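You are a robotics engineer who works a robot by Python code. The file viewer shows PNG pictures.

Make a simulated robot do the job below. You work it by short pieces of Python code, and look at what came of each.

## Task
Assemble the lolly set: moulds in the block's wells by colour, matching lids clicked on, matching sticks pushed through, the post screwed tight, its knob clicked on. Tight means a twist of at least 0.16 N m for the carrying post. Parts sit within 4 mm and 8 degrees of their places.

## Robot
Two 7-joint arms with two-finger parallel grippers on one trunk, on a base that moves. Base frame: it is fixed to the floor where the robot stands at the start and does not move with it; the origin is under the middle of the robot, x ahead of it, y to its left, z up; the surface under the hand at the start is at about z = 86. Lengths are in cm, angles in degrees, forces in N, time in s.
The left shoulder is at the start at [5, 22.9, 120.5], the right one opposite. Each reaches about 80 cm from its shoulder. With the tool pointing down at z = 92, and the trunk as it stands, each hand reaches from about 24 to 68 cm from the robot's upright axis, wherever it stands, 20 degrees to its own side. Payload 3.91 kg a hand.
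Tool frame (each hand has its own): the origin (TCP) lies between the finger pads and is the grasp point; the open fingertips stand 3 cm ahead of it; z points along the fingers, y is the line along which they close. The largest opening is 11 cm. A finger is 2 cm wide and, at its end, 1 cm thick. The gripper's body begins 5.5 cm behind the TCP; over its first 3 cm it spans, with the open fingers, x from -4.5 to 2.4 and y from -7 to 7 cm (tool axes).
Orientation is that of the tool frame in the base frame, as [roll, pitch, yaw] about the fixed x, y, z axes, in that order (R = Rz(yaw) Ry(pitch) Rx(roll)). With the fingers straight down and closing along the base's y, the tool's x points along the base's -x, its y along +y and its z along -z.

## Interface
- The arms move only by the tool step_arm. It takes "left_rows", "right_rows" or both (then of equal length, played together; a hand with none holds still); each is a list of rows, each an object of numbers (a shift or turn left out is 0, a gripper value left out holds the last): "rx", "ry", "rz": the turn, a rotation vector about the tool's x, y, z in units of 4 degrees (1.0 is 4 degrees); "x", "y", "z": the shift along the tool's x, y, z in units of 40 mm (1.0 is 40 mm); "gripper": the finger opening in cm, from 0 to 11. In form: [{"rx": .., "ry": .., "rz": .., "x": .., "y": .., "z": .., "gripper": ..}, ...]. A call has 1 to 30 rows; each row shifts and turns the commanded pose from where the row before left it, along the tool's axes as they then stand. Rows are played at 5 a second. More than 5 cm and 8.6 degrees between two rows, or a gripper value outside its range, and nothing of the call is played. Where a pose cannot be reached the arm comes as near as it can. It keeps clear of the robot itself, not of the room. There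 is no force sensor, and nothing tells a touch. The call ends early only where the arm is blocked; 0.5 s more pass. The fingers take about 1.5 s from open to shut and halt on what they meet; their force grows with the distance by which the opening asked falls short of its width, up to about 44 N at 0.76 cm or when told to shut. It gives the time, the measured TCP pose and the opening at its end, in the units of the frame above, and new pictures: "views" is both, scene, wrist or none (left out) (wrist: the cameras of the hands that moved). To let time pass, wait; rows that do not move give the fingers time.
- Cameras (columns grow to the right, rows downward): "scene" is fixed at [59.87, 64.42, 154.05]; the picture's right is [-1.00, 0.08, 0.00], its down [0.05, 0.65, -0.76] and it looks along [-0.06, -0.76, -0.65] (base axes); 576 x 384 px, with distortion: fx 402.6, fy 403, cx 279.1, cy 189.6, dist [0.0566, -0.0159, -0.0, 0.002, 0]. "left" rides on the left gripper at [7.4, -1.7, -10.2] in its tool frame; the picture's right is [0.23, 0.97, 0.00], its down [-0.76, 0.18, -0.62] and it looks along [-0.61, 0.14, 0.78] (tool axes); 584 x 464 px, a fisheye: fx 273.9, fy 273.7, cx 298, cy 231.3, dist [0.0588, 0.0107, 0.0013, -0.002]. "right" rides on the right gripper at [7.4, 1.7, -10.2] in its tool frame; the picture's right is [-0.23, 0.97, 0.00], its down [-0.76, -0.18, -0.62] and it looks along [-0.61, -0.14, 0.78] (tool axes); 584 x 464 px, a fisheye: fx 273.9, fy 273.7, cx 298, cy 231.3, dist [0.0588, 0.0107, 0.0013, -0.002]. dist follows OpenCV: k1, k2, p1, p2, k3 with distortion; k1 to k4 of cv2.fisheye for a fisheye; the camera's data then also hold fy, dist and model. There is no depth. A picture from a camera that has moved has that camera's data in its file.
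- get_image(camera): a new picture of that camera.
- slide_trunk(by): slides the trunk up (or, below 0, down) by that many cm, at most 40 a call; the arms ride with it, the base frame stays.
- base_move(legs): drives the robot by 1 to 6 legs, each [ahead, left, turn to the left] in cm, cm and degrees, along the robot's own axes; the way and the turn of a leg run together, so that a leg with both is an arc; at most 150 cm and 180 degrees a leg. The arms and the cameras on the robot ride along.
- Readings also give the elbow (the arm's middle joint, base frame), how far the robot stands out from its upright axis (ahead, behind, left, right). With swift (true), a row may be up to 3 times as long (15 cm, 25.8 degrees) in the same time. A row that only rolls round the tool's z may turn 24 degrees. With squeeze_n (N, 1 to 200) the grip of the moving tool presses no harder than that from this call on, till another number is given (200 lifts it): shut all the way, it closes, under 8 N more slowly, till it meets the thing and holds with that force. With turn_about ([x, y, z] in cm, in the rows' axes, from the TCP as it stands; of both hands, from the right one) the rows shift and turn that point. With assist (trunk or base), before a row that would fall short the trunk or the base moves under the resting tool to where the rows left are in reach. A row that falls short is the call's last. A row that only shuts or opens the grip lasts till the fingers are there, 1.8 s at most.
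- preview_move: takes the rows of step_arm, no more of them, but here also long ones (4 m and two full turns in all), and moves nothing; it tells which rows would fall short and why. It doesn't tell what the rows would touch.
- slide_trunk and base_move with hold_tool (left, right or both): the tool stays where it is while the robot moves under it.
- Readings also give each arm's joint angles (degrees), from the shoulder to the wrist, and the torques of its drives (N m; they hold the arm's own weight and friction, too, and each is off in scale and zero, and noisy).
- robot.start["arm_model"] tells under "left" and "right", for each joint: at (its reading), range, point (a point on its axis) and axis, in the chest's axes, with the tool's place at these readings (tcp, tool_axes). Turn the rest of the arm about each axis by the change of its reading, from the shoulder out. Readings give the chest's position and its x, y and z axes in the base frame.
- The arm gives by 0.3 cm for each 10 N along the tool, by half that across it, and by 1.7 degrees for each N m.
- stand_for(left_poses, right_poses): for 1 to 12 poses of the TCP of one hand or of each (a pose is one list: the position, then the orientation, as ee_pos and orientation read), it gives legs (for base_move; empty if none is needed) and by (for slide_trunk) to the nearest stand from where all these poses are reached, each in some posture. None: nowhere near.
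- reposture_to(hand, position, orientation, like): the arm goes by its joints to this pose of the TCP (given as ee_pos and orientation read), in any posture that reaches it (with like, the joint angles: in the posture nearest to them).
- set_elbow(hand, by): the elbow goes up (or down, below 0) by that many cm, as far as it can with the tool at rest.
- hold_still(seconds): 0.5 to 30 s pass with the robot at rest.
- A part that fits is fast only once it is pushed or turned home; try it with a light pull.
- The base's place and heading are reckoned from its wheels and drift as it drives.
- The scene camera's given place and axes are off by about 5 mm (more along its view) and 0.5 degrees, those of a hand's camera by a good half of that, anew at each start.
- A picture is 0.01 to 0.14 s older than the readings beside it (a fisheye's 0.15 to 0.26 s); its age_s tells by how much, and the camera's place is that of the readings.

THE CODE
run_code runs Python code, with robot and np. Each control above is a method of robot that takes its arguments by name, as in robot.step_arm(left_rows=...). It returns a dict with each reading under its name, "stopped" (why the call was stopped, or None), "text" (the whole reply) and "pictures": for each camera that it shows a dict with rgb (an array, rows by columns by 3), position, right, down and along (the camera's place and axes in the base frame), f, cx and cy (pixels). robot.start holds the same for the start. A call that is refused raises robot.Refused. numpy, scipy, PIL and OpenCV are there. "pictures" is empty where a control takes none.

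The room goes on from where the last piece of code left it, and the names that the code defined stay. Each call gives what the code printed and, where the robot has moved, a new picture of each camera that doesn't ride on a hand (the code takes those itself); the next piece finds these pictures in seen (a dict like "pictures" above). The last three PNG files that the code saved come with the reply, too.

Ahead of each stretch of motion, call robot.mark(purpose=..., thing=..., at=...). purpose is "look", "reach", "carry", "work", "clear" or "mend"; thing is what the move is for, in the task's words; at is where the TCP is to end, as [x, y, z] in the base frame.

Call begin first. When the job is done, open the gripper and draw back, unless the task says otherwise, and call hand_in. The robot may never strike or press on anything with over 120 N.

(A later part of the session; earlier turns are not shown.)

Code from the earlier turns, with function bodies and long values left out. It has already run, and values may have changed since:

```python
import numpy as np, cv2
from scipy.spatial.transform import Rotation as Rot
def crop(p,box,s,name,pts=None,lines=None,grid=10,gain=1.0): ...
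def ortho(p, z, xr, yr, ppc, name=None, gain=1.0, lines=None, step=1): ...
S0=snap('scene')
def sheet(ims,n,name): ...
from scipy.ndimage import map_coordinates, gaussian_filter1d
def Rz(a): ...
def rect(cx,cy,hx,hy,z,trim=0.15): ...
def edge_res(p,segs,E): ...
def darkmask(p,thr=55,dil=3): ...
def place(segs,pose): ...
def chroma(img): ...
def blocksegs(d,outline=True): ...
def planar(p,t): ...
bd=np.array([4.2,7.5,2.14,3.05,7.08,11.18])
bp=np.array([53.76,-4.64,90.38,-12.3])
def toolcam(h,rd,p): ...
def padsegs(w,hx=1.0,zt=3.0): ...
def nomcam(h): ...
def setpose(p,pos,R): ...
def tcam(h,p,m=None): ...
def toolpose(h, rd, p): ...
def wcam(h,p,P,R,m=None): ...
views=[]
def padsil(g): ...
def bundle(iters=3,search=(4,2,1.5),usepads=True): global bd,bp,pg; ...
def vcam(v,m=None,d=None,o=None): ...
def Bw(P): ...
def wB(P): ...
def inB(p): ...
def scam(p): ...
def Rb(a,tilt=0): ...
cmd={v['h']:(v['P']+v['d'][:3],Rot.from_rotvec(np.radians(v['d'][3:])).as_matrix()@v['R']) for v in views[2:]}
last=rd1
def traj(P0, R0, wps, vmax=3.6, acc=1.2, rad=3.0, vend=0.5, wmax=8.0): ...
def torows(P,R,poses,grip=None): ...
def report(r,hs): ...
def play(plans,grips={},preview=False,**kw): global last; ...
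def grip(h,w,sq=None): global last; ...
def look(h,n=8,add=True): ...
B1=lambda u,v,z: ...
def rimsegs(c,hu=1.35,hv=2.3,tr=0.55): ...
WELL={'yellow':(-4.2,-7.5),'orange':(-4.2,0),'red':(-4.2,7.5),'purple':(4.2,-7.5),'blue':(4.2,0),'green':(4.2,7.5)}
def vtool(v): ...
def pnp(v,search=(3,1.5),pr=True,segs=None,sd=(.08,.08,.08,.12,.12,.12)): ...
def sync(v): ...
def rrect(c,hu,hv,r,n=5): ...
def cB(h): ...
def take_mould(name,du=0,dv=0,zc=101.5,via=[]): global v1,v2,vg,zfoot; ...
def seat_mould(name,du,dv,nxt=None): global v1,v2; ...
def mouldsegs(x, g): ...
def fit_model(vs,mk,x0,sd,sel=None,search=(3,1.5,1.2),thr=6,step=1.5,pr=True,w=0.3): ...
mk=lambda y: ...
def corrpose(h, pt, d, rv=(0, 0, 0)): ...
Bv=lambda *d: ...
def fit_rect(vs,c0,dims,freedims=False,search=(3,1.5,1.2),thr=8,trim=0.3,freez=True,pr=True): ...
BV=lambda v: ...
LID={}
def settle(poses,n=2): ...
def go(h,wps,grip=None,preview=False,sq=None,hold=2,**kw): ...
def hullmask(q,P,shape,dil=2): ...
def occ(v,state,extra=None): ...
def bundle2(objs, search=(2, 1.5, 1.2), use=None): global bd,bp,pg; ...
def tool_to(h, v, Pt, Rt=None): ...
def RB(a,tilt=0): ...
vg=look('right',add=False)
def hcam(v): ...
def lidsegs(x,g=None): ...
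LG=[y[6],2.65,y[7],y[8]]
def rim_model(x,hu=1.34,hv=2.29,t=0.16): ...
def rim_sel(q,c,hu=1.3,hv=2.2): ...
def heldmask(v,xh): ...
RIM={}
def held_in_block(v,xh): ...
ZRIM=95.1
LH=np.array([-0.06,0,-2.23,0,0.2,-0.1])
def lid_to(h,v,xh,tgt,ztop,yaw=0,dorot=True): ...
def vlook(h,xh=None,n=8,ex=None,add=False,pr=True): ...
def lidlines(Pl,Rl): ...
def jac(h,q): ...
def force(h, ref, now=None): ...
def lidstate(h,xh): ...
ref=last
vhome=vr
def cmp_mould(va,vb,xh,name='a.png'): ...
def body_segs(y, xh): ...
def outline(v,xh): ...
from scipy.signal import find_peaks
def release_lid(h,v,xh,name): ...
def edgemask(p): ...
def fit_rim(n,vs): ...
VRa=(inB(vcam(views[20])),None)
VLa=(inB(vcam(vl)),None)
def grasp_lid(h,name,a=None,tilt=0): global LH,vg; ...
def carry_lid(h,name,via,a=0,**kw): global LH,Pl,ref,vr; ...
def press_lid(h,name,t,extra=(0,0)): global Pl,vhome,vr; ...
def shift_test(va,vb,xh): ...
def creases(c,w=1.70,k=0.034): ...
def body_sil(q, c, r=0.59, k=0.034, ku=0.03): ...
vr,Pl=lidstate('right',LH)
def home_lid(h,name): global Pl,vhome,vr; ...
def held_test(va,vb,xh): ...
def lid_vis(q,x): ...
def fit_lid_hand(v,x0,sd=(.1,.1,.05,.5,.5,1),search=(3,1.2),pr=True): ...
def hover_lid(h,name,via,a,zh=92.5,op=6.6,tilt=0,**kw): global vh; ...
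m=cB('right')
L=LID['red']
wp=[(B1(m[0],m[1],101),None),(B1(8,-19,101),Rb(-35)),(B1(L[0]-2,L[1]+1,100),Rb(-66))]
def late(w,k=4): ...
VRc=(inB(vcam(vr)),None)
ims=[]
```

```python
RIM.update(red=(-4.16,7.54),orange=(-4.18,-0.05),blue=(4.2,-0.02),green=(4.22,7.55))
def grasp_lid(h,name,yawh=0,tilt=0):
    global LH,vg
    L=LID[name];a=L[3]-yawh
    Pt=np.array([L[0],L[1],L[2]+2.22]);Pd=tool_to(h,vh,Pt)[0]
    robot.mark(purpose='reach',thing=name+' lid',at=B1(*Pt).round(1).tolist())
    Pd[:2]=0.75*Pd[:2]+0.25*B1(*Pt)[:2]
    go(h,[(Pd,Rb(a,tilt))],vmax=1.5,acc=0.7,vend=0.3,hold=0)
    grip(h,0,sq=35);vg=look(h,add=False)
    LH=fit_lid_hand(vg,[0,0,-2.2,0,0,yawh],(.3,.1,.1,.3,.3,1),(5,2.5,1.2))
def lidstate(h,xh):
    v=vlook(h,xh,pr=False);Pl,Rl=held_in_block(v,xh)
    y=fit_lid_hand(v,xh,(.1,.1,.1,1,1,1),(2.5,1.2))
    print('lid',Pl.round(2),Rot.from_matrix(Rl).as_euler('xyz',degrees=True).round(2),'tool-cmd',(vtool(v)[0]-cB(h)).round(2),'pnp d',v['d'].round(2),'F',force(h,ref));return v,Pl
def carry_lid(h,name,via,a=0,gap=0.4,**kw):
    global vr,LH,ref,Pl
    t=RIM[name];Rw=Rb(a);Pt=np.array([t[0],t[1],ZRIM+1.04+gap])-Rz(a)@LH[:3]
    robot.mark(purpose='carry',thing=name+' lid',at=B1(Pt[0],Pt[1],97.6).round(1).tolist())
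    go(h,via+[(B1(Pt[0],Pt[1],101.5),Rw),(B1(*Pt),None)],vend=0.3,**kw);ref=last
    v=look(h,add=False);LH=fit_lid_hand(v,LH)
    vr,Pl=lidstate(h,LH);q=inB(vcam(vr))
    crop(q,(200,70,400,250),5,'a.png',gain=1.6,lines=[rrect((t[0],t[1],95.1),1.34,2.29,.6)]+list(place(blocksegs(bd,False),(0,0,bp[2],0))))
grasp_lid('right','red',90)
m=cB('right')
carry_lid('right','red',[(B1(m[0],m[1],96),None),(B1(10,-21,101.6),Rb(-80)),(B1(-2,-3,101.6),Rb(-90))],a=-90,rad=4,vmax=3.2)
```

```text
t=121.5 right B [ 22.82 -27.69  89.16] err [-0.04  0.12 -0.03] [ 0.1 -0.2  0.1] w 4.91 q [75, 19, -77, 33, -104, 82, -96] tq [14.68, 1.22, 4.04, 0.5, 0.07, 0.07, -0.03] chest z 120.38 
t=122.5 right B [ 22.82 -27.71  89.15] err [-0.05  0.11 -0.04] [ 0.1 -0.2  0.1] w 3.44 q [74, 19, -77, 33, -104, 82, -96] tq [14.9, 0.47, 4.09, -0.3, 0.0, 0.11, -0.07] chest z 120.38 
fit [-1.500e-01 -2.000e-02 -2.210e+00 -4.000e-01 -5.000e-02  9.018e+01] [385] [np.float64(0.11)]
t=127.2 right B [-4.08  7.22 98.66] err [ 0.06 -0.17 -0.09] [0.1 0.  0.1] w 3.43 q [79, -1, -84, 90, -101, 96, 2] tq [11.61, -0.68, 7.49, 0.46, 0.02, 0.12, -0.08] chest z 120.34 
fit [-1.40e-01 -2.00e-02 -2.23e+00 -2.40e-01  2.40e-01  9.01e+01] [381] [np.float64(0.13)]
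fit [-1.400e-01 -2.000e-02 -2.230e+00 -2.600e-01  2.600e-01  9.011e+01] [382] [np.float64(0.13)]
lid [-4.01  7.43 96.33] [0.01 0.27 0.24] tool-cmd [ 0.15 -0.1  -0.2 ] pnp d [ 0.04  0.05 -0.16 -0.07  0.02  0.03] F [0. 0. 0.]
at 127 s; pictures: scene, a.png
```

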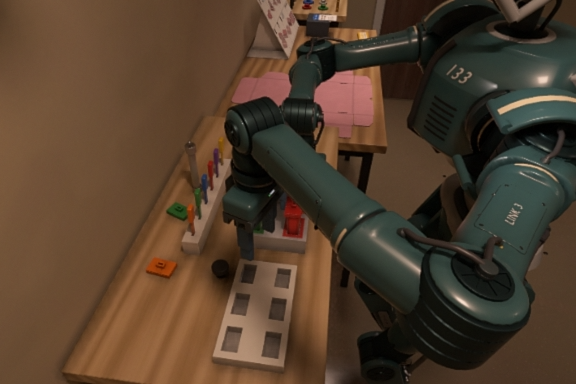

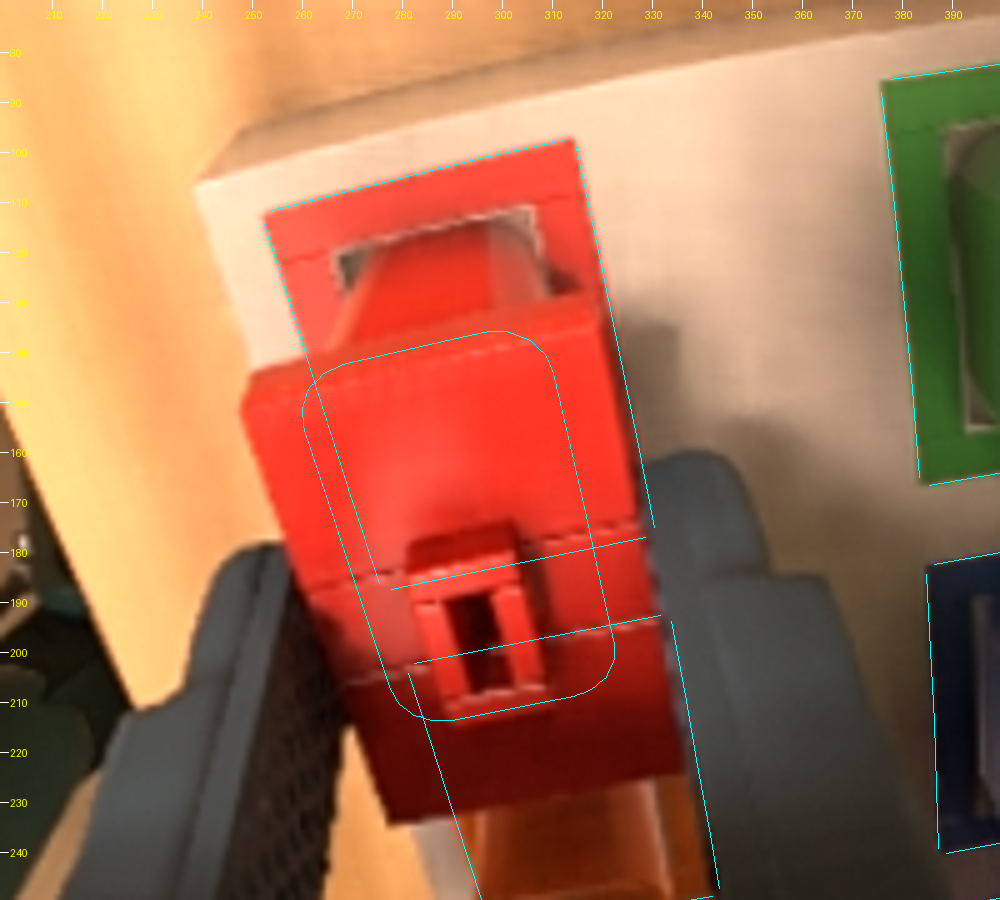

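```python
def centre_lid(h,name,tol=0.055,gain=0.85):
    global vr,Pl
    t=np.array(RIM[name][:2])
    for k in range(3):
        e=t-Pl[:2]
        if abs(e).max()<tol and Pl[2]<96.45: return True
        P0,R0_=cmd[h];go(h,[(P0+Bv(*(gain*e),min(0,96.3-Pl[2])),None)],vmax=0.15,acc=0.15,vend=0.1)
        vr,Pl=lidstate(h,LH)
    return abs(t-Pl[:2]).max()<tol
def lower_lid(h,name):
    global vr,Pl
    P0,R0_=cmd[h];go(h,[(P0+Bv(0,0,95.5-Pl[2]),None)],vmax=0.25,acc=0.15,vend=0.15)
    vr,Pl=lidstate(h,LH);return Pl[2]<95.8
robot.mark(purpose='work',thing='red lid',at=B1(-4.16,7.4,97.6).round(1).tolist())
if centre_lid('right','red') and lower_lid('right','red'): print(home_lid('right','red'))
```

```text
t=128.1 right B [-4.28  7.45 98.77] err [-0.01 -0.03  0.04] [0.1 0.  0.1] w 3.43 q [80, -1, -84, 90, -101, 96, 2] tq [11.22, -0.83, 6.9, -0.11, -0.03, 0.08, -0.07] chest z 120.34 
fit [-1.400e-01 -2.000e-02 -2.230e+00 -2.900e-01  3.100e-01  9.013e+01] [382] [np.float64(0.13)]
lid [-4.16  7.59 96.45] [0.1  0.24 0.21] tool-cmd [ 0.13 -0.04 -0.04] pnp d [ 0.11  0.04 -0.07 -0.05 -0.03 -0.02] F [-0.7 -0.4  2.1]
t=129.0 right B [-4.38  7.49 98.66] err [-0.11  0.05  0.08] [0.1 0.  0.1] w 3.43 q [79, -1, -84, 90, -101, 96, 2] tq [10.95, -1.77, 7.33, 0.39, 0.01, 0.11, -0.06] chest z 120.34 
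fit [-1.400e-01 -2.000e-02 -2.230e+00 -3.000e-01  3.300e-01  9.014e+01] [382] [np.float64(0.14)]
lid [-4.21  7.59 96.31] [0.09 0.28 0.22] tool-cmd [ 0.08  0.   -0.04] pnp d [ 0.12 -0.   -0.1  -0.05 -0.03 -0.04] F [ 0.3 -0.6  0.9]
t=130.5 right B [-4.4   7.55 98.41] err [-0.13  0.11  0.64] [ 0.1 -0.4  0.1] w 3.43 q [79, -1, -85, 90, -101, 95, 2] tq [8.07, -0.67, 4.03, -0.31, 0.06, 0.05, -0.15] chest z 120.37 
fit [-1.500e-01 -2.000e-02 -2.230e+00 -2.900e-01  3.600e-01  9.012e+01] [382] [np.float64(0.13)]
lid [-4.3   7.71 96.05] [0.14 0.01 0.24] tool-cmd [-0.02  0.12  0.51] pnp d [ 0.15  0.09 -0.13  0.    0.03  0.02] F [ 0.1 -0.6 11.3]
at 131 s; pictures: scene
```

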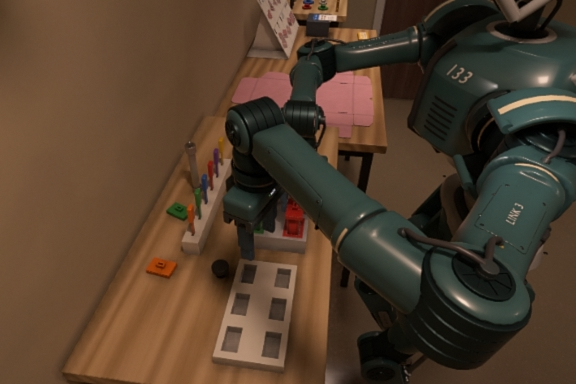

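```python
def body_sil2(q,c,r=0.59,k=0.034,ku=0.03,ds=(1.5,4.5)):
    # two silhouette lines of the tapered rounded mould from any side
    out=[[],[]]
    for d in ds:
        P=rrect((c[0],c[1],c[2]-d,0),1.34-ku*d,2.29-k*d,r,n=12);o=P-q['position'];m=o.mean(0)
        a=np.arctan2(m[0]*o[:,1]-m[1]*o[:,0],o[:,:2]@m[:2]);out[0].append(P[a.argmin()]);out[1].append(P[a.argmax()])
    return np.array(out)
q=inB(vcam(vr));c=(-4.16,7.54,95.1)
cr=place([[(su*(0.75-.03*1.5),2.29-.034*1.5,-1.5),(su*(0.75-.03*4.5),2.29-.034*4.5,-4.5)] for su in(-1,1)],(*c,0))
crop(q,(240,95,330,160),12,'a.png',gain=1.2,lines=np.r_[body_sil2(q,c),cr])
vl=vlook('left');crop(inB(vcam(vl)),(50,70,170,190),8,'b.png',gain=1.3,lines=np.r_[body_sil2(inB(vcam(vl)),c),lidlines(*held_in_block(vr,LH))])
```

```text
pnp n 66 mad 0.07 d [ 0.05  0.1  -0.01  0.04 -0.03 -0.  ] tool [ -0.18  26.06 107.89] vs cmd [-0.17  0.06 -0.11] [ 0.2  -0.19  0.08]
at 131 s; pictures: a.png, b.png
```

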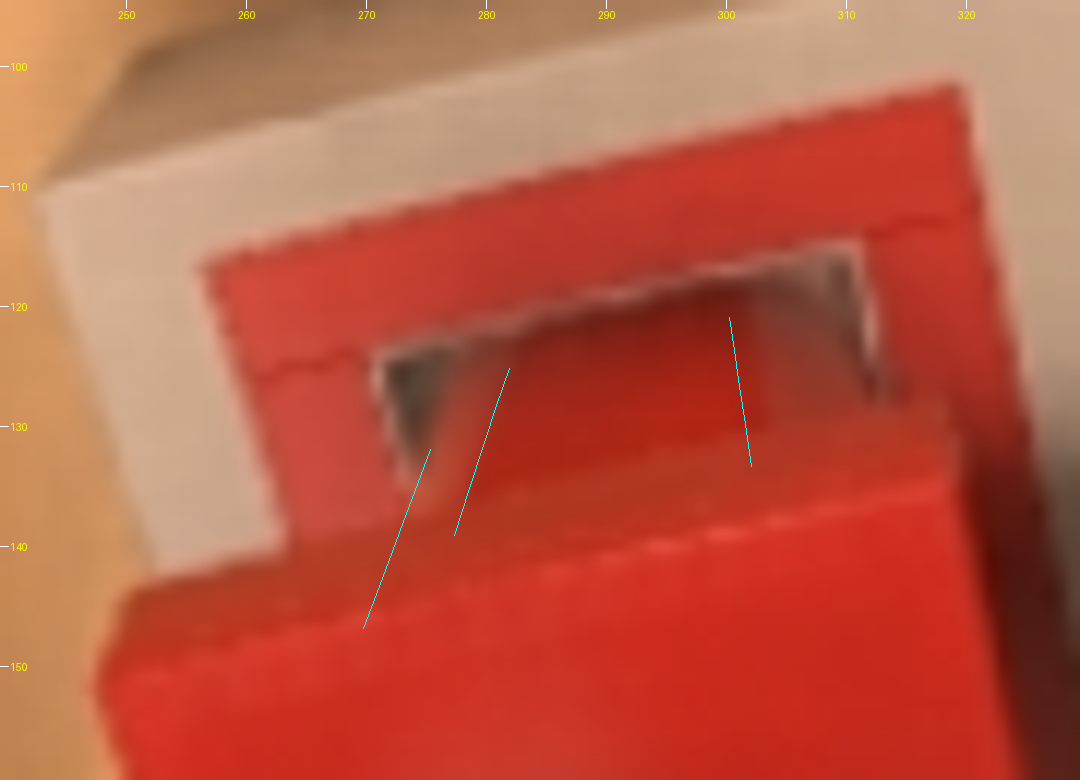

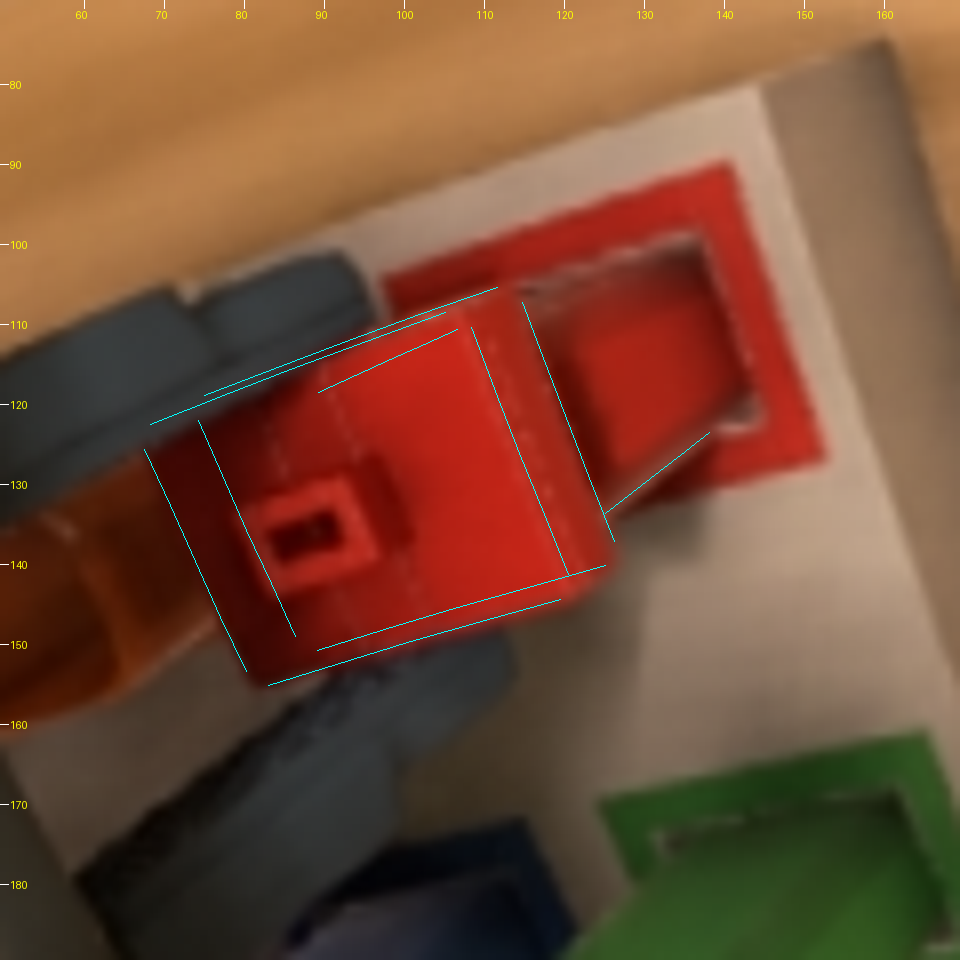

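```python
RIM['red']=(-4.14,7.50)
robot.mark(purpose='mend',thing='red lid',at=B1(-4.16,7.4,97.6).round(1).tolist())
P0,R0_=cmd['right']
go('right',[(P0+Bv(0.02,-0.03,0.55),None),(P0+Bv(0.09,-0.11,0.7),None)],vmax=0.4,acc=0.3,vend=0.1,rad=0.05)
vr,Pl=lidstate('right',LH)
robot.mark(purpose='work',thing='red lid',at=B1(-4.16,7.4,97.6).round(1).tolist())
if centre_lid('right','red',tol=0.045) and lower_lid('right','red'): print(home_lid('right','red'))
```

```text
t=131.8 right B [-4.02  7.35 98.57] err [0.16 0.02 0.1 ] [0.1 0.  0.2] w 3.43 q [79, -1, -84, 90, -101, 96, 2] tq [11.37, -0.72, 7.31, -0.31, 0.0, 0.03, -0.08] chest z 120.46 
fit [-1.500e-01 -2.000e-02 -2.230e+00 -2.800e-01  3.100e-01  9.011e+01] [381] [np.float64(0.13)]
lid [-4.05  7.57 96.19] [-0.02  0.29  0.26] tool-cmd [ 0.15  0.1  -0.05] pnp d [ 0.05  0.1  -0.12 -0.08  0.01 -0.01] F [-0.9 -0.6  1.3]
t=132.7 right B [-4.2   7.27 98.49] err [ 0.06 -0.    0.02] [0.1 0.  0.2] w 3.43 q [79, -1, -84, 90, -101, 96, 2] tq [10.81, -2.08, 7.32, 0.09, 0.03, 0.09, -0.07] chest z 120.46 
fit [-1.500e-01 -2.000e-02 -2.230e+00 -2.500e-01  3.200e-01  9.013e+01] [382] [np.float64(0.13)]
lid [-4.1   7.43 96.18] [0.04 0.28 0.2 ] tool-cmd [ 0.18  0.02 -0.06] pnp d [ 0.11  0.07 -0.09 -0.03 -0.03 -0.07] F [ 0.1 -0.9  1.3]
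t=133.5 right B [-4.29  7.17 98.45] err [-0.   -0.15 -0.02] [0.1 0.  0.2] w 3.43 q [79, -1, -84, 90, -101, 96, 2] tq [10.56, -1.31, 6.95, -0.23, -0.05, -0.01, -0.14] chest z 120.46 
fit [-1.400e-01 -2.000e-02 -2.230e+00 -3.200e-01  2.800e-01  9.014e+01] [382] [np.float64(0.13)]
lid [-4.23  7.44 96.28] [0.07 0.26 0.22] tool-cmd [ 0.08 -0.02  0.04] pnp d [ 0.07  0.1  -0.02 -0.02 -0.02 -0.03] F [-0.7 -1.1  2.8]
t=134.2 right B [-4.29  7.34 98.56] err [-0.08 -0.03  0.09] [0.1 0.  0.2] w 3.43 q [79, -1, -84, 90, -101, 96, 2] tq [10.61, -0.76, 7.28, 0.48, -0.09, 0.01, -0.02] chest z 120.46 
fit [-1.400e-01 -2.000e-02 -2.240e+00 -3.400e-01  3.300e-01  9.014e+01] [381] [np.float64(0.14)]
lid [-4.11  7.55 96.22] [0.1  0.27 0.24] tool-cmd [ 0.13  0.03 -0.02] pnp d [ 0.16  0.11 -0.12 -0.02 -0.01 -0.06] F [-0.2 -0.7  1.5]
at 134 s; pictures: scene
```

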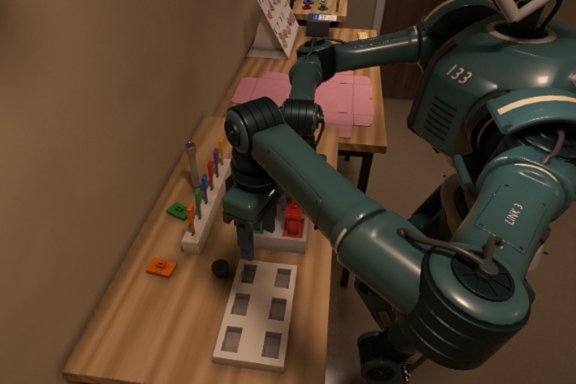

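```python
P0,R0_=cmd['right'];go('right',[(P0+Bv(0,-0.04,95.5-Pl[2]),None)],vmax=0.3,acc=0.3,vend=0.15)
vr,Pl=lidstate('right',LH)
if Pl[2]<95.8: print(home_lid('right','red'))
```

```text
t=135.5 right B [-4.31  7.31 97.86] err [-0.1  -0.02  0.11] [0.1 0.  0.2] w 3.43 q [79, -1, -85, 90, -101, 95, 2] tq [11.05, -1.5, 7.25, -0.02, -0.03, -0.01, -0.07] chest z 120.46 
fit [-1.500e-01 -2.000e-02 -2.230e+00 -2.500e-01  2.900e-01  9.007e+01] [382] [np.float64(0.13)]
lid [-4.17  7.64 95.52] [0.12 0.3  0.23] tool-cmd [ 0.07  0.16 -0.01] pnp d [ 0.09  0.13 -0.09 -0.01 -0.04 -0.05] F [-0.4 -1.1  1.6]
t=137.0 right B [-4.36  7.34 97.54] err [-0.15  0.01  0.88] [ 0.1 -0.2  0. ] w 3.43 q [78, -1, -85, 90, -102, 95, 2] tq [5.93, -0.24, 1.13, -0.78, -0.1, -0.61, -0.07] chest z 120.52 
fit [-1.500e-01 -2.000e-02 -2.230e+00 -3.200e-01  3.400e-01  9.008e+01] [382] [np.float64(0.14)]
lid [-4.17  7.52 95.27] [0.07 0.08 0.25] tool-cmd [0.06 0.04 0.84] pnp d [ 0.16 -0.   -0.08 -0.02 -0.01  0.1 ] F [-0.7 -3.5 21.4]
t=138.7 right B [-4.22  7.4  98.9 ] err [-0.01  0.07  0.04] [0.1 0.  0. ] w 3.43 q [80, -1, -84, 90, -100, 96, 2] tq [11.15, -1.14, 7.34, 0.01, 0.0, 0.04, -0.03] chest z 120.54 
fit [-1.400e-01 -2.000e-02 -2.230e+00 -3.000e-01  3.300e-01  9.012e+01] [382] [np.float64(0.13)]
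lid [-4.15  7.56 96.62] [0.07 0.24 0.23] tool-cmd [ 0.08  0.09 -0.01] pnp d [ 0.05  0.01 -0.06 -0.04  0.    0.08] F [-0.4 -0.7  1.1]
True
at 139 s; pictures: scene, a.png
```

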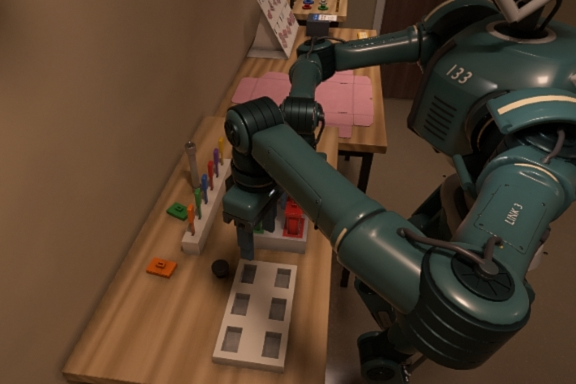

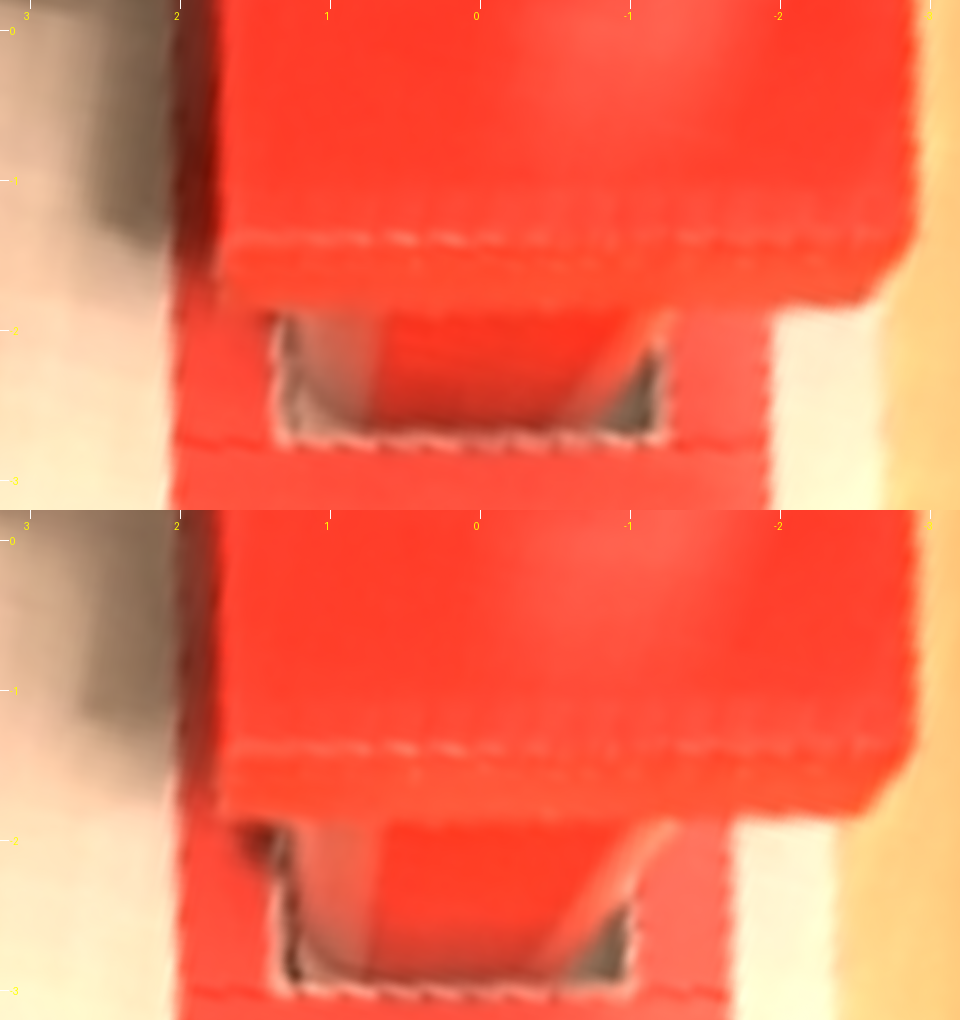

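```python
def held_test(va,vb,xh):
    a=[ortho(hcam(v),xh[2]-4.0,(-3.2,0.2),(-3.2,3.2),100).astype(float) for v in(va,vb)]
    q=hcam(va);hx=LG[1] if abs(xh[5])>45 else LG[0]
    # row just under the lid's near bottom edge
    o=q['position'];xe=o[0]+(xh[0]-hx-o[0])*(o[2]-(xh[2]-4))/(o[2]-(xh[2]-LG[2]));r0=int((0.2-xe)*100)+12
    ys=3.2-np.arange(a[0].shape[1])/100
    for k in range(2):
        g=np.linalg.norm(gaussian_filter1d(a[k][r0:r0+14].mean(0),3,axis=0,order=1),axis=1);pk,_=find_peaks(g,height=0.35)
        print([float(round(ys[j],2)) for j in pk if abs(ys[j])<(1.45 if abs(xh[5])>45 else 2.45)])
    d=vtool(vb)[1].T@(vtool(va)[0]-vtool(vb)[0])*[-1,1,-1];print('if left behind, shift',d.round(2),'and about 0.05 wider each side')
held_test(vhome,vr,LH)
```

```text
[1.4, 1.31, 1.21, 1.06, 0.67, -0.94, -1.13, -1.25, -1.37]
[1.39, 1.23, 1.08, 0.67, -0.91, -1.2]
if left behind, shift [ 0.04 -0.03 -1.36] and about 0.05 wider each side
at 139 s; pictures: none, as the robot has not moved
```

```python
release_lid('right',vr,LH,'red')
m=cB('right');L=LID['blue']
hover_lid('right','blue',[(B1(m[0],m[1],101),None),(B1(L[0],L[1]-0.3,101),Rb(L[3]))],L[3],op=late(6.6),rad=3)
```

```text
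t=140.1 right B [-4.21  7.3  97.62] err [0.03 0.04 0.13] [0.1 0.1 0. ] w 3.43 q [79, -1, -85, 90, -101, 95, 2] tq [10.96, -1.68, 7.16, 0.14, -0.13, -0.01, -0.04] chest z 120.54 
F [-0.5 -1.2  1.9]
t=140.7 right B [-4.2   7.31 97.62] err [0.04 0.04 0.13] [0.1 0.1 0. ] w 4.74 q [79, -1, -85, 90, -101, 95, 2] tq [10.83, -1.23, 7.29, 0.51, -0.05, 0.07, -0.04] chest z 120.54 
t=144.0 right B [  2.2  -16.46  92.73] err [0.06 0.1  0.23] [ 0.  -0.1  0. ] w 6.64 q [72, 39, -84, 106, -105, 89, -23] tq [11.14, 1.57, 7.49, 0.57, -0.03, 0.12, -0.05] chest z 120.54 
fit [  1.95 -16.61  86.93 -89.01] [352] [np.float64(0.1)]
tool [  2.22 -16.5   92.76]
at 144 s; pictures: scene, a.png
```

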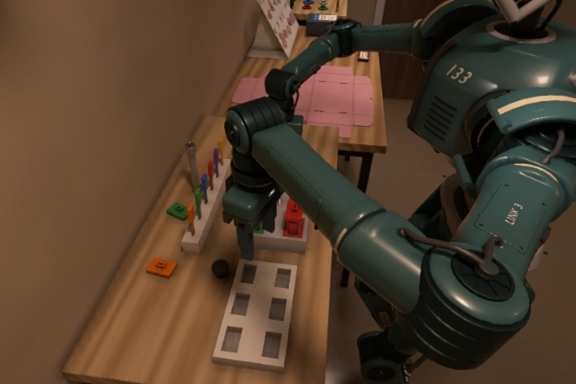

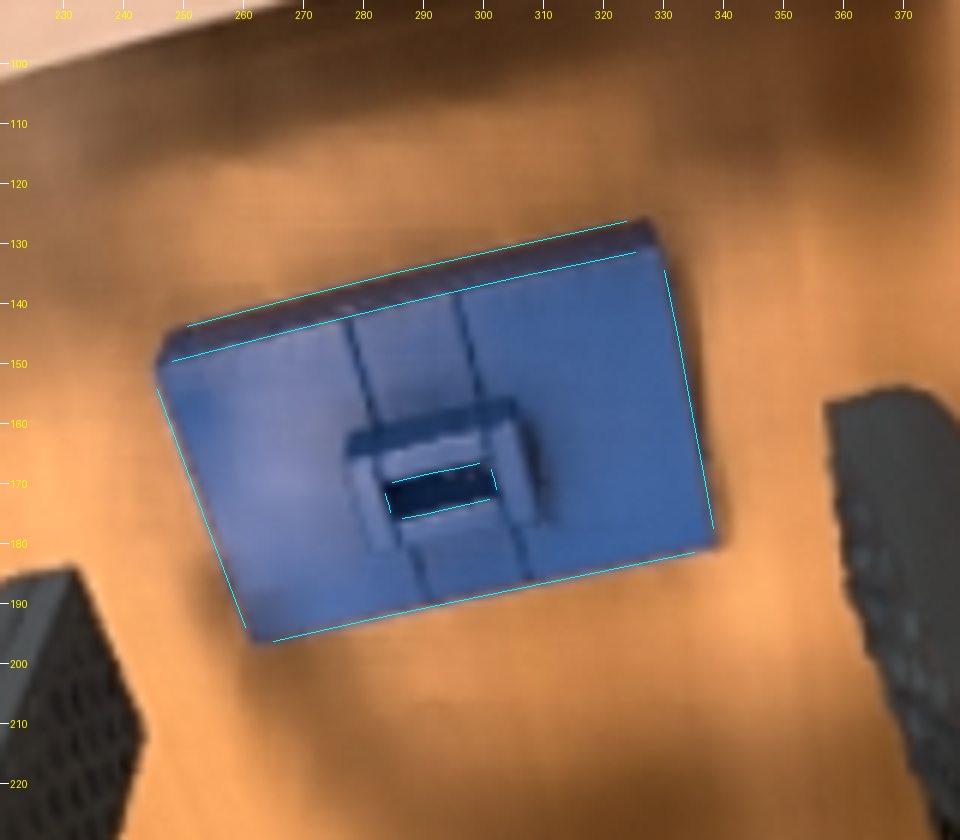

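```python
grasp_lid('right','blue',0)
m=cB('right')
carry_lid('right','blue',[(B1(m[0],m[1],93),None),(B1(m[0]+.3,m[1],101.5),Rb(-60))],a=0,gap=0.3,rad=3,vmax=3.0)
```

```text
t=145.3 right B [  2.02 -16.53  88.99] err [0.12 0.12 0.09] [ 0.  -0.1  0.2] w 6.62 q [68, 39, -86, 104, -109, 85, -24] tq [9.86, 2.07, 7.26, 1.03, 0.06, -0.02, -0.07] chest z 120.54 
t=146.3 right B [  1.98 -16.53  88.98] err [0.08 0.13 0.08] [0.1 0.  0.2] w 5.19 q [68, 39, -86, 104, -108, 85, -24] tq [10.29, 1.87, 7.05, 0.48, 0.0, 0.05, -0.05] chest z 120.54 
fit [-0.08 -0.03 -2.14  0.4  -0.54  0.12] [421] [np.float64(0.11)]
t=150.2 right B [ 4.24 -0.13 98.77] err [-0.04 -0.14  0.19] [-0.1  0.1 -0.2] w 5.19 q [82, 10, -85, 85, -98, 93, -104] tq [12.4, -0.71, 7.21, 0.04, 0.0, 0.1, -0.04] chest z 120.54 
fit [-0.1  -0.01 -2.1   0.01  0.16 -0.11] [408] [np.float64(0.13)]
fit [-0.1  -0.01 -2.1  -0.04  0.16 -0.14] [409] [np.float64(0.13)]
lid [ 4.25 -0.11 96.62] [-0.01  0.24 -0.16] tool-cmd [ 0.07 -0.12  0.15] pnp d [ 0.08  0.05 -0.09  0.07 -0.04  0.08] F [0. 0. 0.]
at 150 s; pictures: scene, a.png
```

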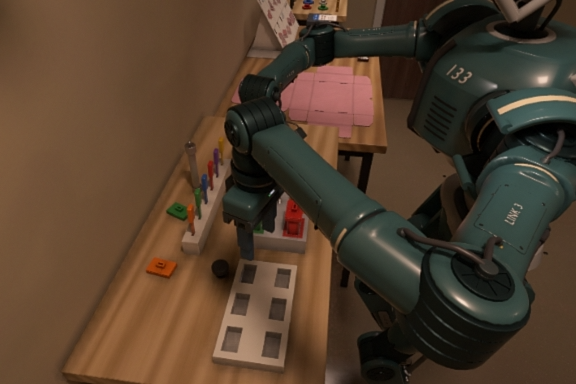

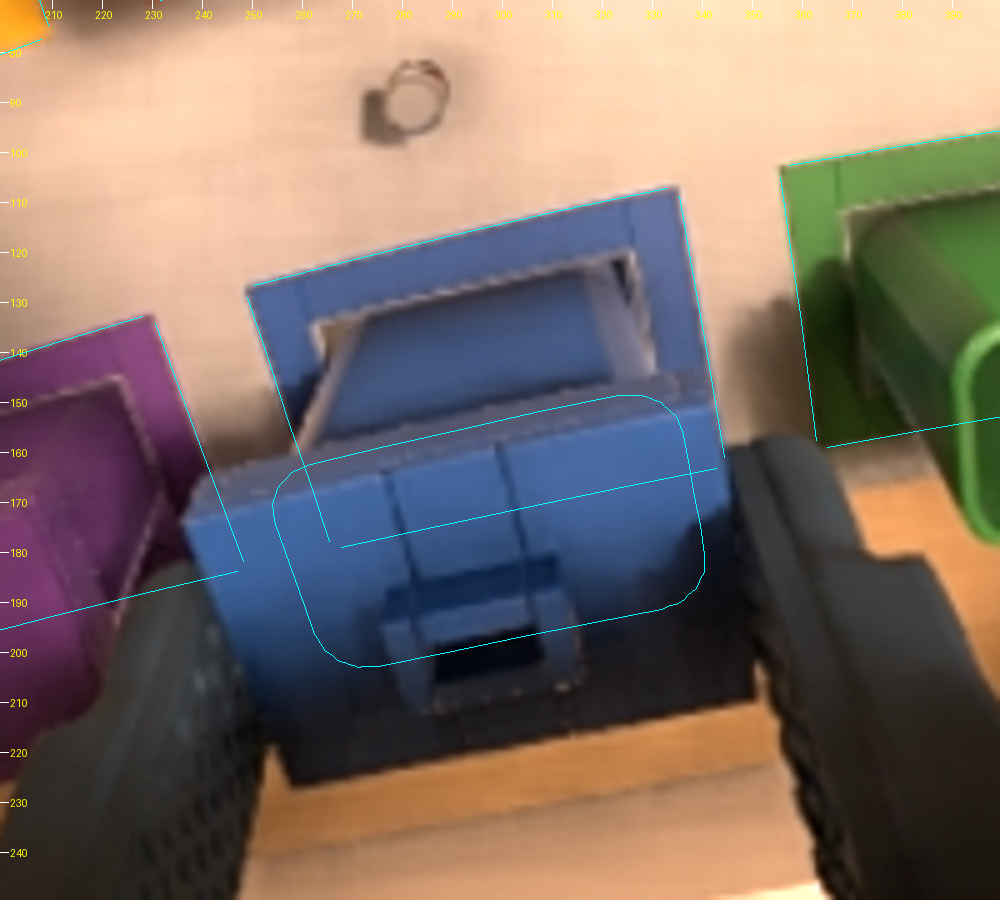

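```python
def fit_lid_on(h,name,tol=0.07):
    global vr,Pl
    t=np.array(RIM[name][:2]);robot.mark(purpose='work',thing=name+' lid',at=B1(t[0],t[1],97.6).round(1).tolist())
    e=t-Pl[:2]
    if Pl[2]>96.4 or abs(e).max()>tol:
        P0,R0_=cmd[h];go(h,[(P0+Bv(*(0.75*e),min(0,96.25-Pl[2])),None)],vmax=0.25,acc=0.25,vend=0.1)
        vr,Pl=lidstate(h,LH);e=t-Pl[:2]
    if abs(e).max()>0.12: return 'off'
    P0,R0_=cmd[h];k=[(P0+Bv(*(0.7*e),0),R0_)]
    play({h:settle(k+traj(*k[0],[(P0+Bv(*(0.7*e),95.55-Pl[2]),None)],vmax=0.3,acc=0.3,vend=0.15))})
    vr,Pl=lidstate(h,LH)
    if Pl[2]>95.85: return 'on rim'
    if not home_lid(h,name): return 'not home'
    held_test(vhome,vr,LH);return 'ok'
print(fit_lid_on('right','blue'))
```

```text
t=151.3 right B [ 4.370e+00 -1.000e-02  9.839e+01] err [ 0.13 -0.09  0.18] [ 0.   0.1 -0.2] w 5.19 q [82, 10, -85, 85, -98, 93, -104] tq [12.28, -0.76, 7.06, -0.36, 0.08, 0.31, -0.03] chest z 120.54 
fit [-0.1  -0.01 -2.11  0.03  0.15 -0.08] [408] [np.float64(0.14)]
lid [4.190e+00 3.000e-02 9.615e+01] [ 0.03  0.18 -0.14] tool-cmd [ 0.04 -0.05  0.05] pnp d [-0.05 -0.   -0.12  0.08 -0.05  0.11] F [0.2 0.9 0.1]
t=152.6 right B [ 4.3   0.12 98.27] err [0.05 0.07 0.66] [-0.1 -0.2 -0.2] w 5.19 q [82, 10, -85, 84, -98, 93, -104] tq [8.18, -0.36, 3.9, -0.46, -0.09, -0.55, -0.01] chest z 120.55 
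fit [-0.1  -0.01 -2.1   0.2   0.18 -0.01] [413] [np.float64(0.13)]
lid [4.190e+00 7.000e-02 9.612e+01] [-0.18 -0.02 -0.18] tool-cmd [0.03 0.03 0.62] pnp d [-0.03 -0.01 -0.07  0.03  0.02  0.06] F [-1.5 -2.7 12. ]
on rim
at 153 s; pictures: scene
```

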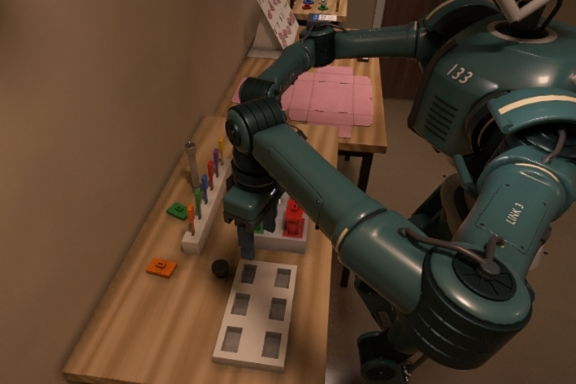

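```python
def slide_in(h,name,du,dv):
    global vr,Pl
    robot.mark(purpose='mend',thing=name+' lid',at=B1(*RIM[name][:2],97.6).round(1).tolist())
    P0,R0_=cmd[h];defl=vtool(vr)[0][2]-cB(h)[2]
    ps=[(0,0,defl*0.6),(du*0.3,dv*0.3,defl-0.02),(du,dv,defl-0.02),(du,dv,defl-0.05),(du,dv,defl-0.3),(du,dv,defl-0.55),(du,dv,defl-0.6)]
    play({h:settle([(P0+Bv(*p_),R0_) for p_ in ps])});vr,Pl=lidstate(h,LH)
    if Pl[2]>95.85: return 'on rim'
    robot.mark(purpose='work',thing=name+' lid',at=B1(*RIM[name][:2],97.6).round(1).tolist())
    if not home_lid(h,name): return 'not home'
    held_test(vhome,vr,LH);return 'ok'
print(slide_in('right','blue',0.01,-0.12))
```

```text
t=154.5 right B [ 4.25 -0.21 97.72] err [-0.01 -0.14  0.09] [-0.1  0.1 -0.1] w 5.19 q [81, 10, -86, 85, -99, 92, -104] tq [12.28, 0.05, 7.12, -0.02, 0.06, 0.24, -0.11] chest z 120.39 
fit [-0.1  -0.01 -2.11  0.04  0.14 -0.11] [412] [np.float64(0.14)]
lid [ 4.19 -0.21 95.59] [ 0.05  0.17 -0.16] tool-cmd [ 0.03 -0.14  0.06] pnp d [-0.01  0.03 -0.11  0.14 -0.06  0.06] F [ 0.3  0.9 -0.1]
t=156.0 right B [ 4.330e+00 -3.000e-02  9.747e+01] err [0.07 0.04 0.94] [ 0.2 -0.1 -0.1] w 5.19 q [81, 10, -86, 85, -99, 92, -104] tq [7.21, -0.27, 2.01, -0.33, 0.07, 0.18, -0.05] chest z 120.51 
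fit [-0.1  -0.01 -2.09  0.37  0.26  0.09] [412] [np.float64(0.13)]
lid [ 4.210e+00 -1.000e-02  9.533e+01] [ 0.28 -0.1  -0.16] tool-cmd [0.03 0.06 0.9 ] pnp d [-0.05  0.04 -0.07  0.07 -0.07  0.06] F [ 0.6  0.4 15. ]
t=157.7 right B [ 4.100e+00 -1.000e-02  9.876e+01] err [-0.16  0.06  0.03] [-0.1  0.1 -0.1] w 5.19 q [82, 10, -85, 85, -98, 93, -104] tq [12.73, -1.15, 7.18, -0.4, -0.01, 0.18, -0.04] chest z 120.48 
fit [-0.1  -0.   -2.09  0.17  0.25 -0.  ] [409] [np.float64(0.12)]
lid [ 4.110e+00 -8.000e-02  9.661e+01] [ 0.04  0.21 -0.16] tool-cmd [-0.05 -0.01 -0.02] pnp d [-0.02 -0.04 -0.1   0.13 -0.06  0.07] F [-0.3  0.3 -0.1]
[2.35, 2.25, 2.13, 1.65, 1.44, -1.79, -2.02, -2.13, -2.28]
[2.32, 2.24, 2.16, 2.03, 1.66, 1.43, -0.99, -2.03, -2.25]
if left behind, shift [ 0.08  0.07 -1.28] and about 0.05 wider each side
ok
at 158 s; pictures: scene, a.png
```

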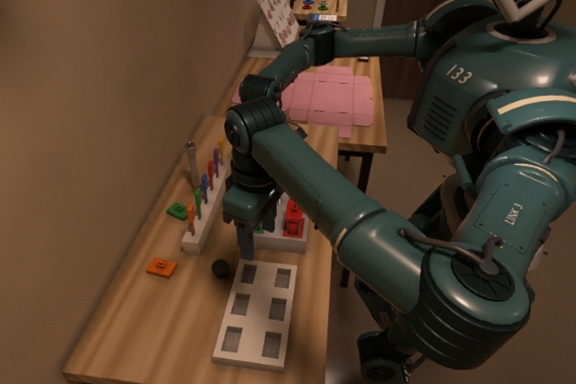

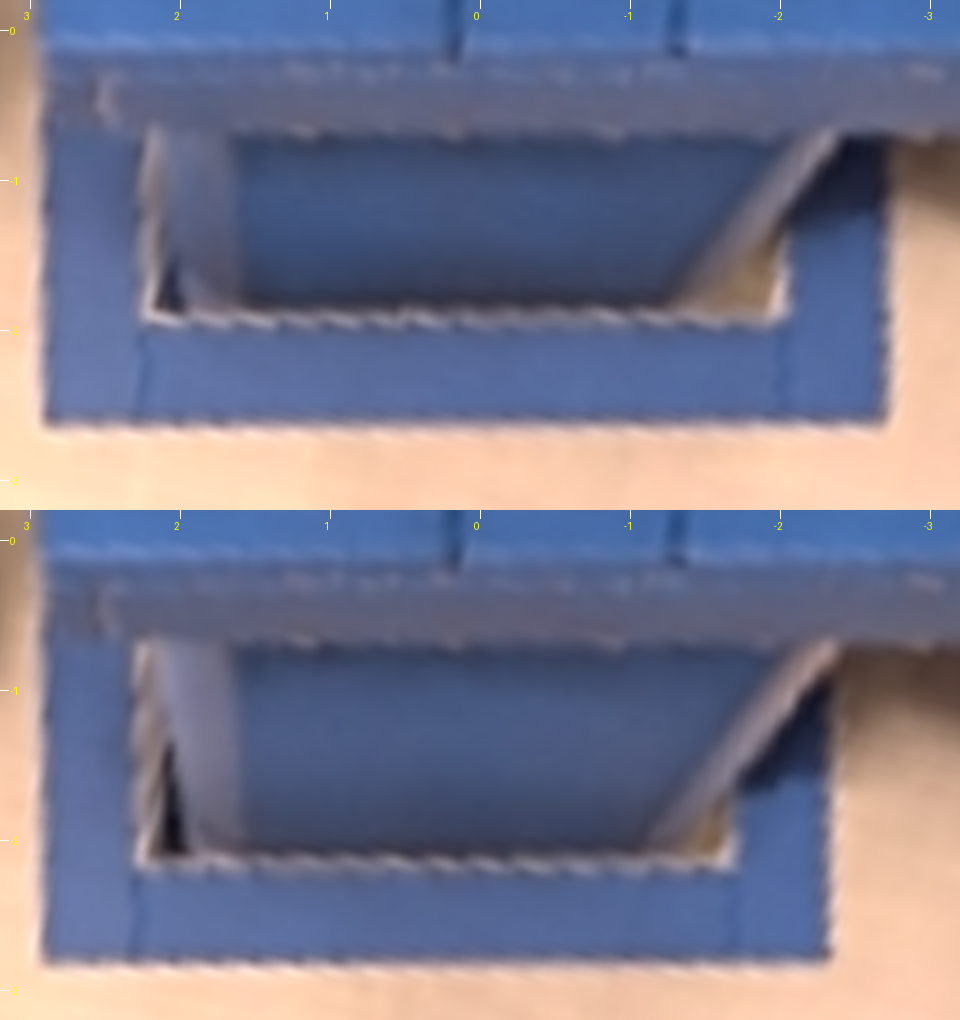

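```python
release_lid('right',vr,LH,'blue')
VL0,VR0,VL1,VR1,VL2,VR2=[inB(vcam(v)) for v in views[:6]];VS=scam(S0);VL3=inB(vcam(views[18]))
for n,c,vs in[('green',(23.8,2.7,86.95,71),[VS,VL1]),('orange',(22,19.7,86.95,85),[VS,VL1,VL3])]:
    LID[n]=fit_rect([(q,None) for q in vs],c,(1.74,2.65),freez=False,search=(2.5,1.5,1.2))
ims=[ortho(q,86.95,(15,29),(-4,24),36,'im',gain=1.5,lines=np.r_[place(rect(0,0,1.74,2.65,0,0),LID['green']),place(rect(0,0,1.74,2.65,0,0),LID['orange'])]) for q in(VS,VL1)]
sheet(ims,1,'a.png')
sheet([crop(VL2,(0,240,110,360),7,None,gain=1.8),crop(VS,(175,130,230,240),7,None,gain=1.6)],2,'b.png')
```

```text
t=159.0 right B [ 4.36 -0.12 97.59] err [-0.   -0.13  0.22] [-0.1  0.1 -0.1] w 5.19 q [81, 10, -86, 84, -99, 92, -104] tq [12.36, -0.33, 7.05, 0.08, 0.0, 0.22, -0.02] chest z 120.48 
F [0.2 0.7 0.1]
t=159.6 right B [ 4.39 -0.2  97.66] err [ 0.02 -0.21  0.29] [-0.1  0.1 -0.1] w 6.5 q [81, 10, -86, 85, -99, 92, -104] tq [12.19, -0.95, 7.09, -0.11, 0.02, 0.13, -0.09] chest z 120.48 
fit [23.76  3.01 86.95 67.07  1.74  2.65] [33, 42] [np.float64(0.16), np.float64(0.29)]
fit [21.83 19.78 86.95 81.13  1.74  2.65] [47, 46, 50] [np.float64(0.18), np.float64(0.17), np.float64(0.15)]
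at 160 s; pictures: scene, a.png, b.png
```

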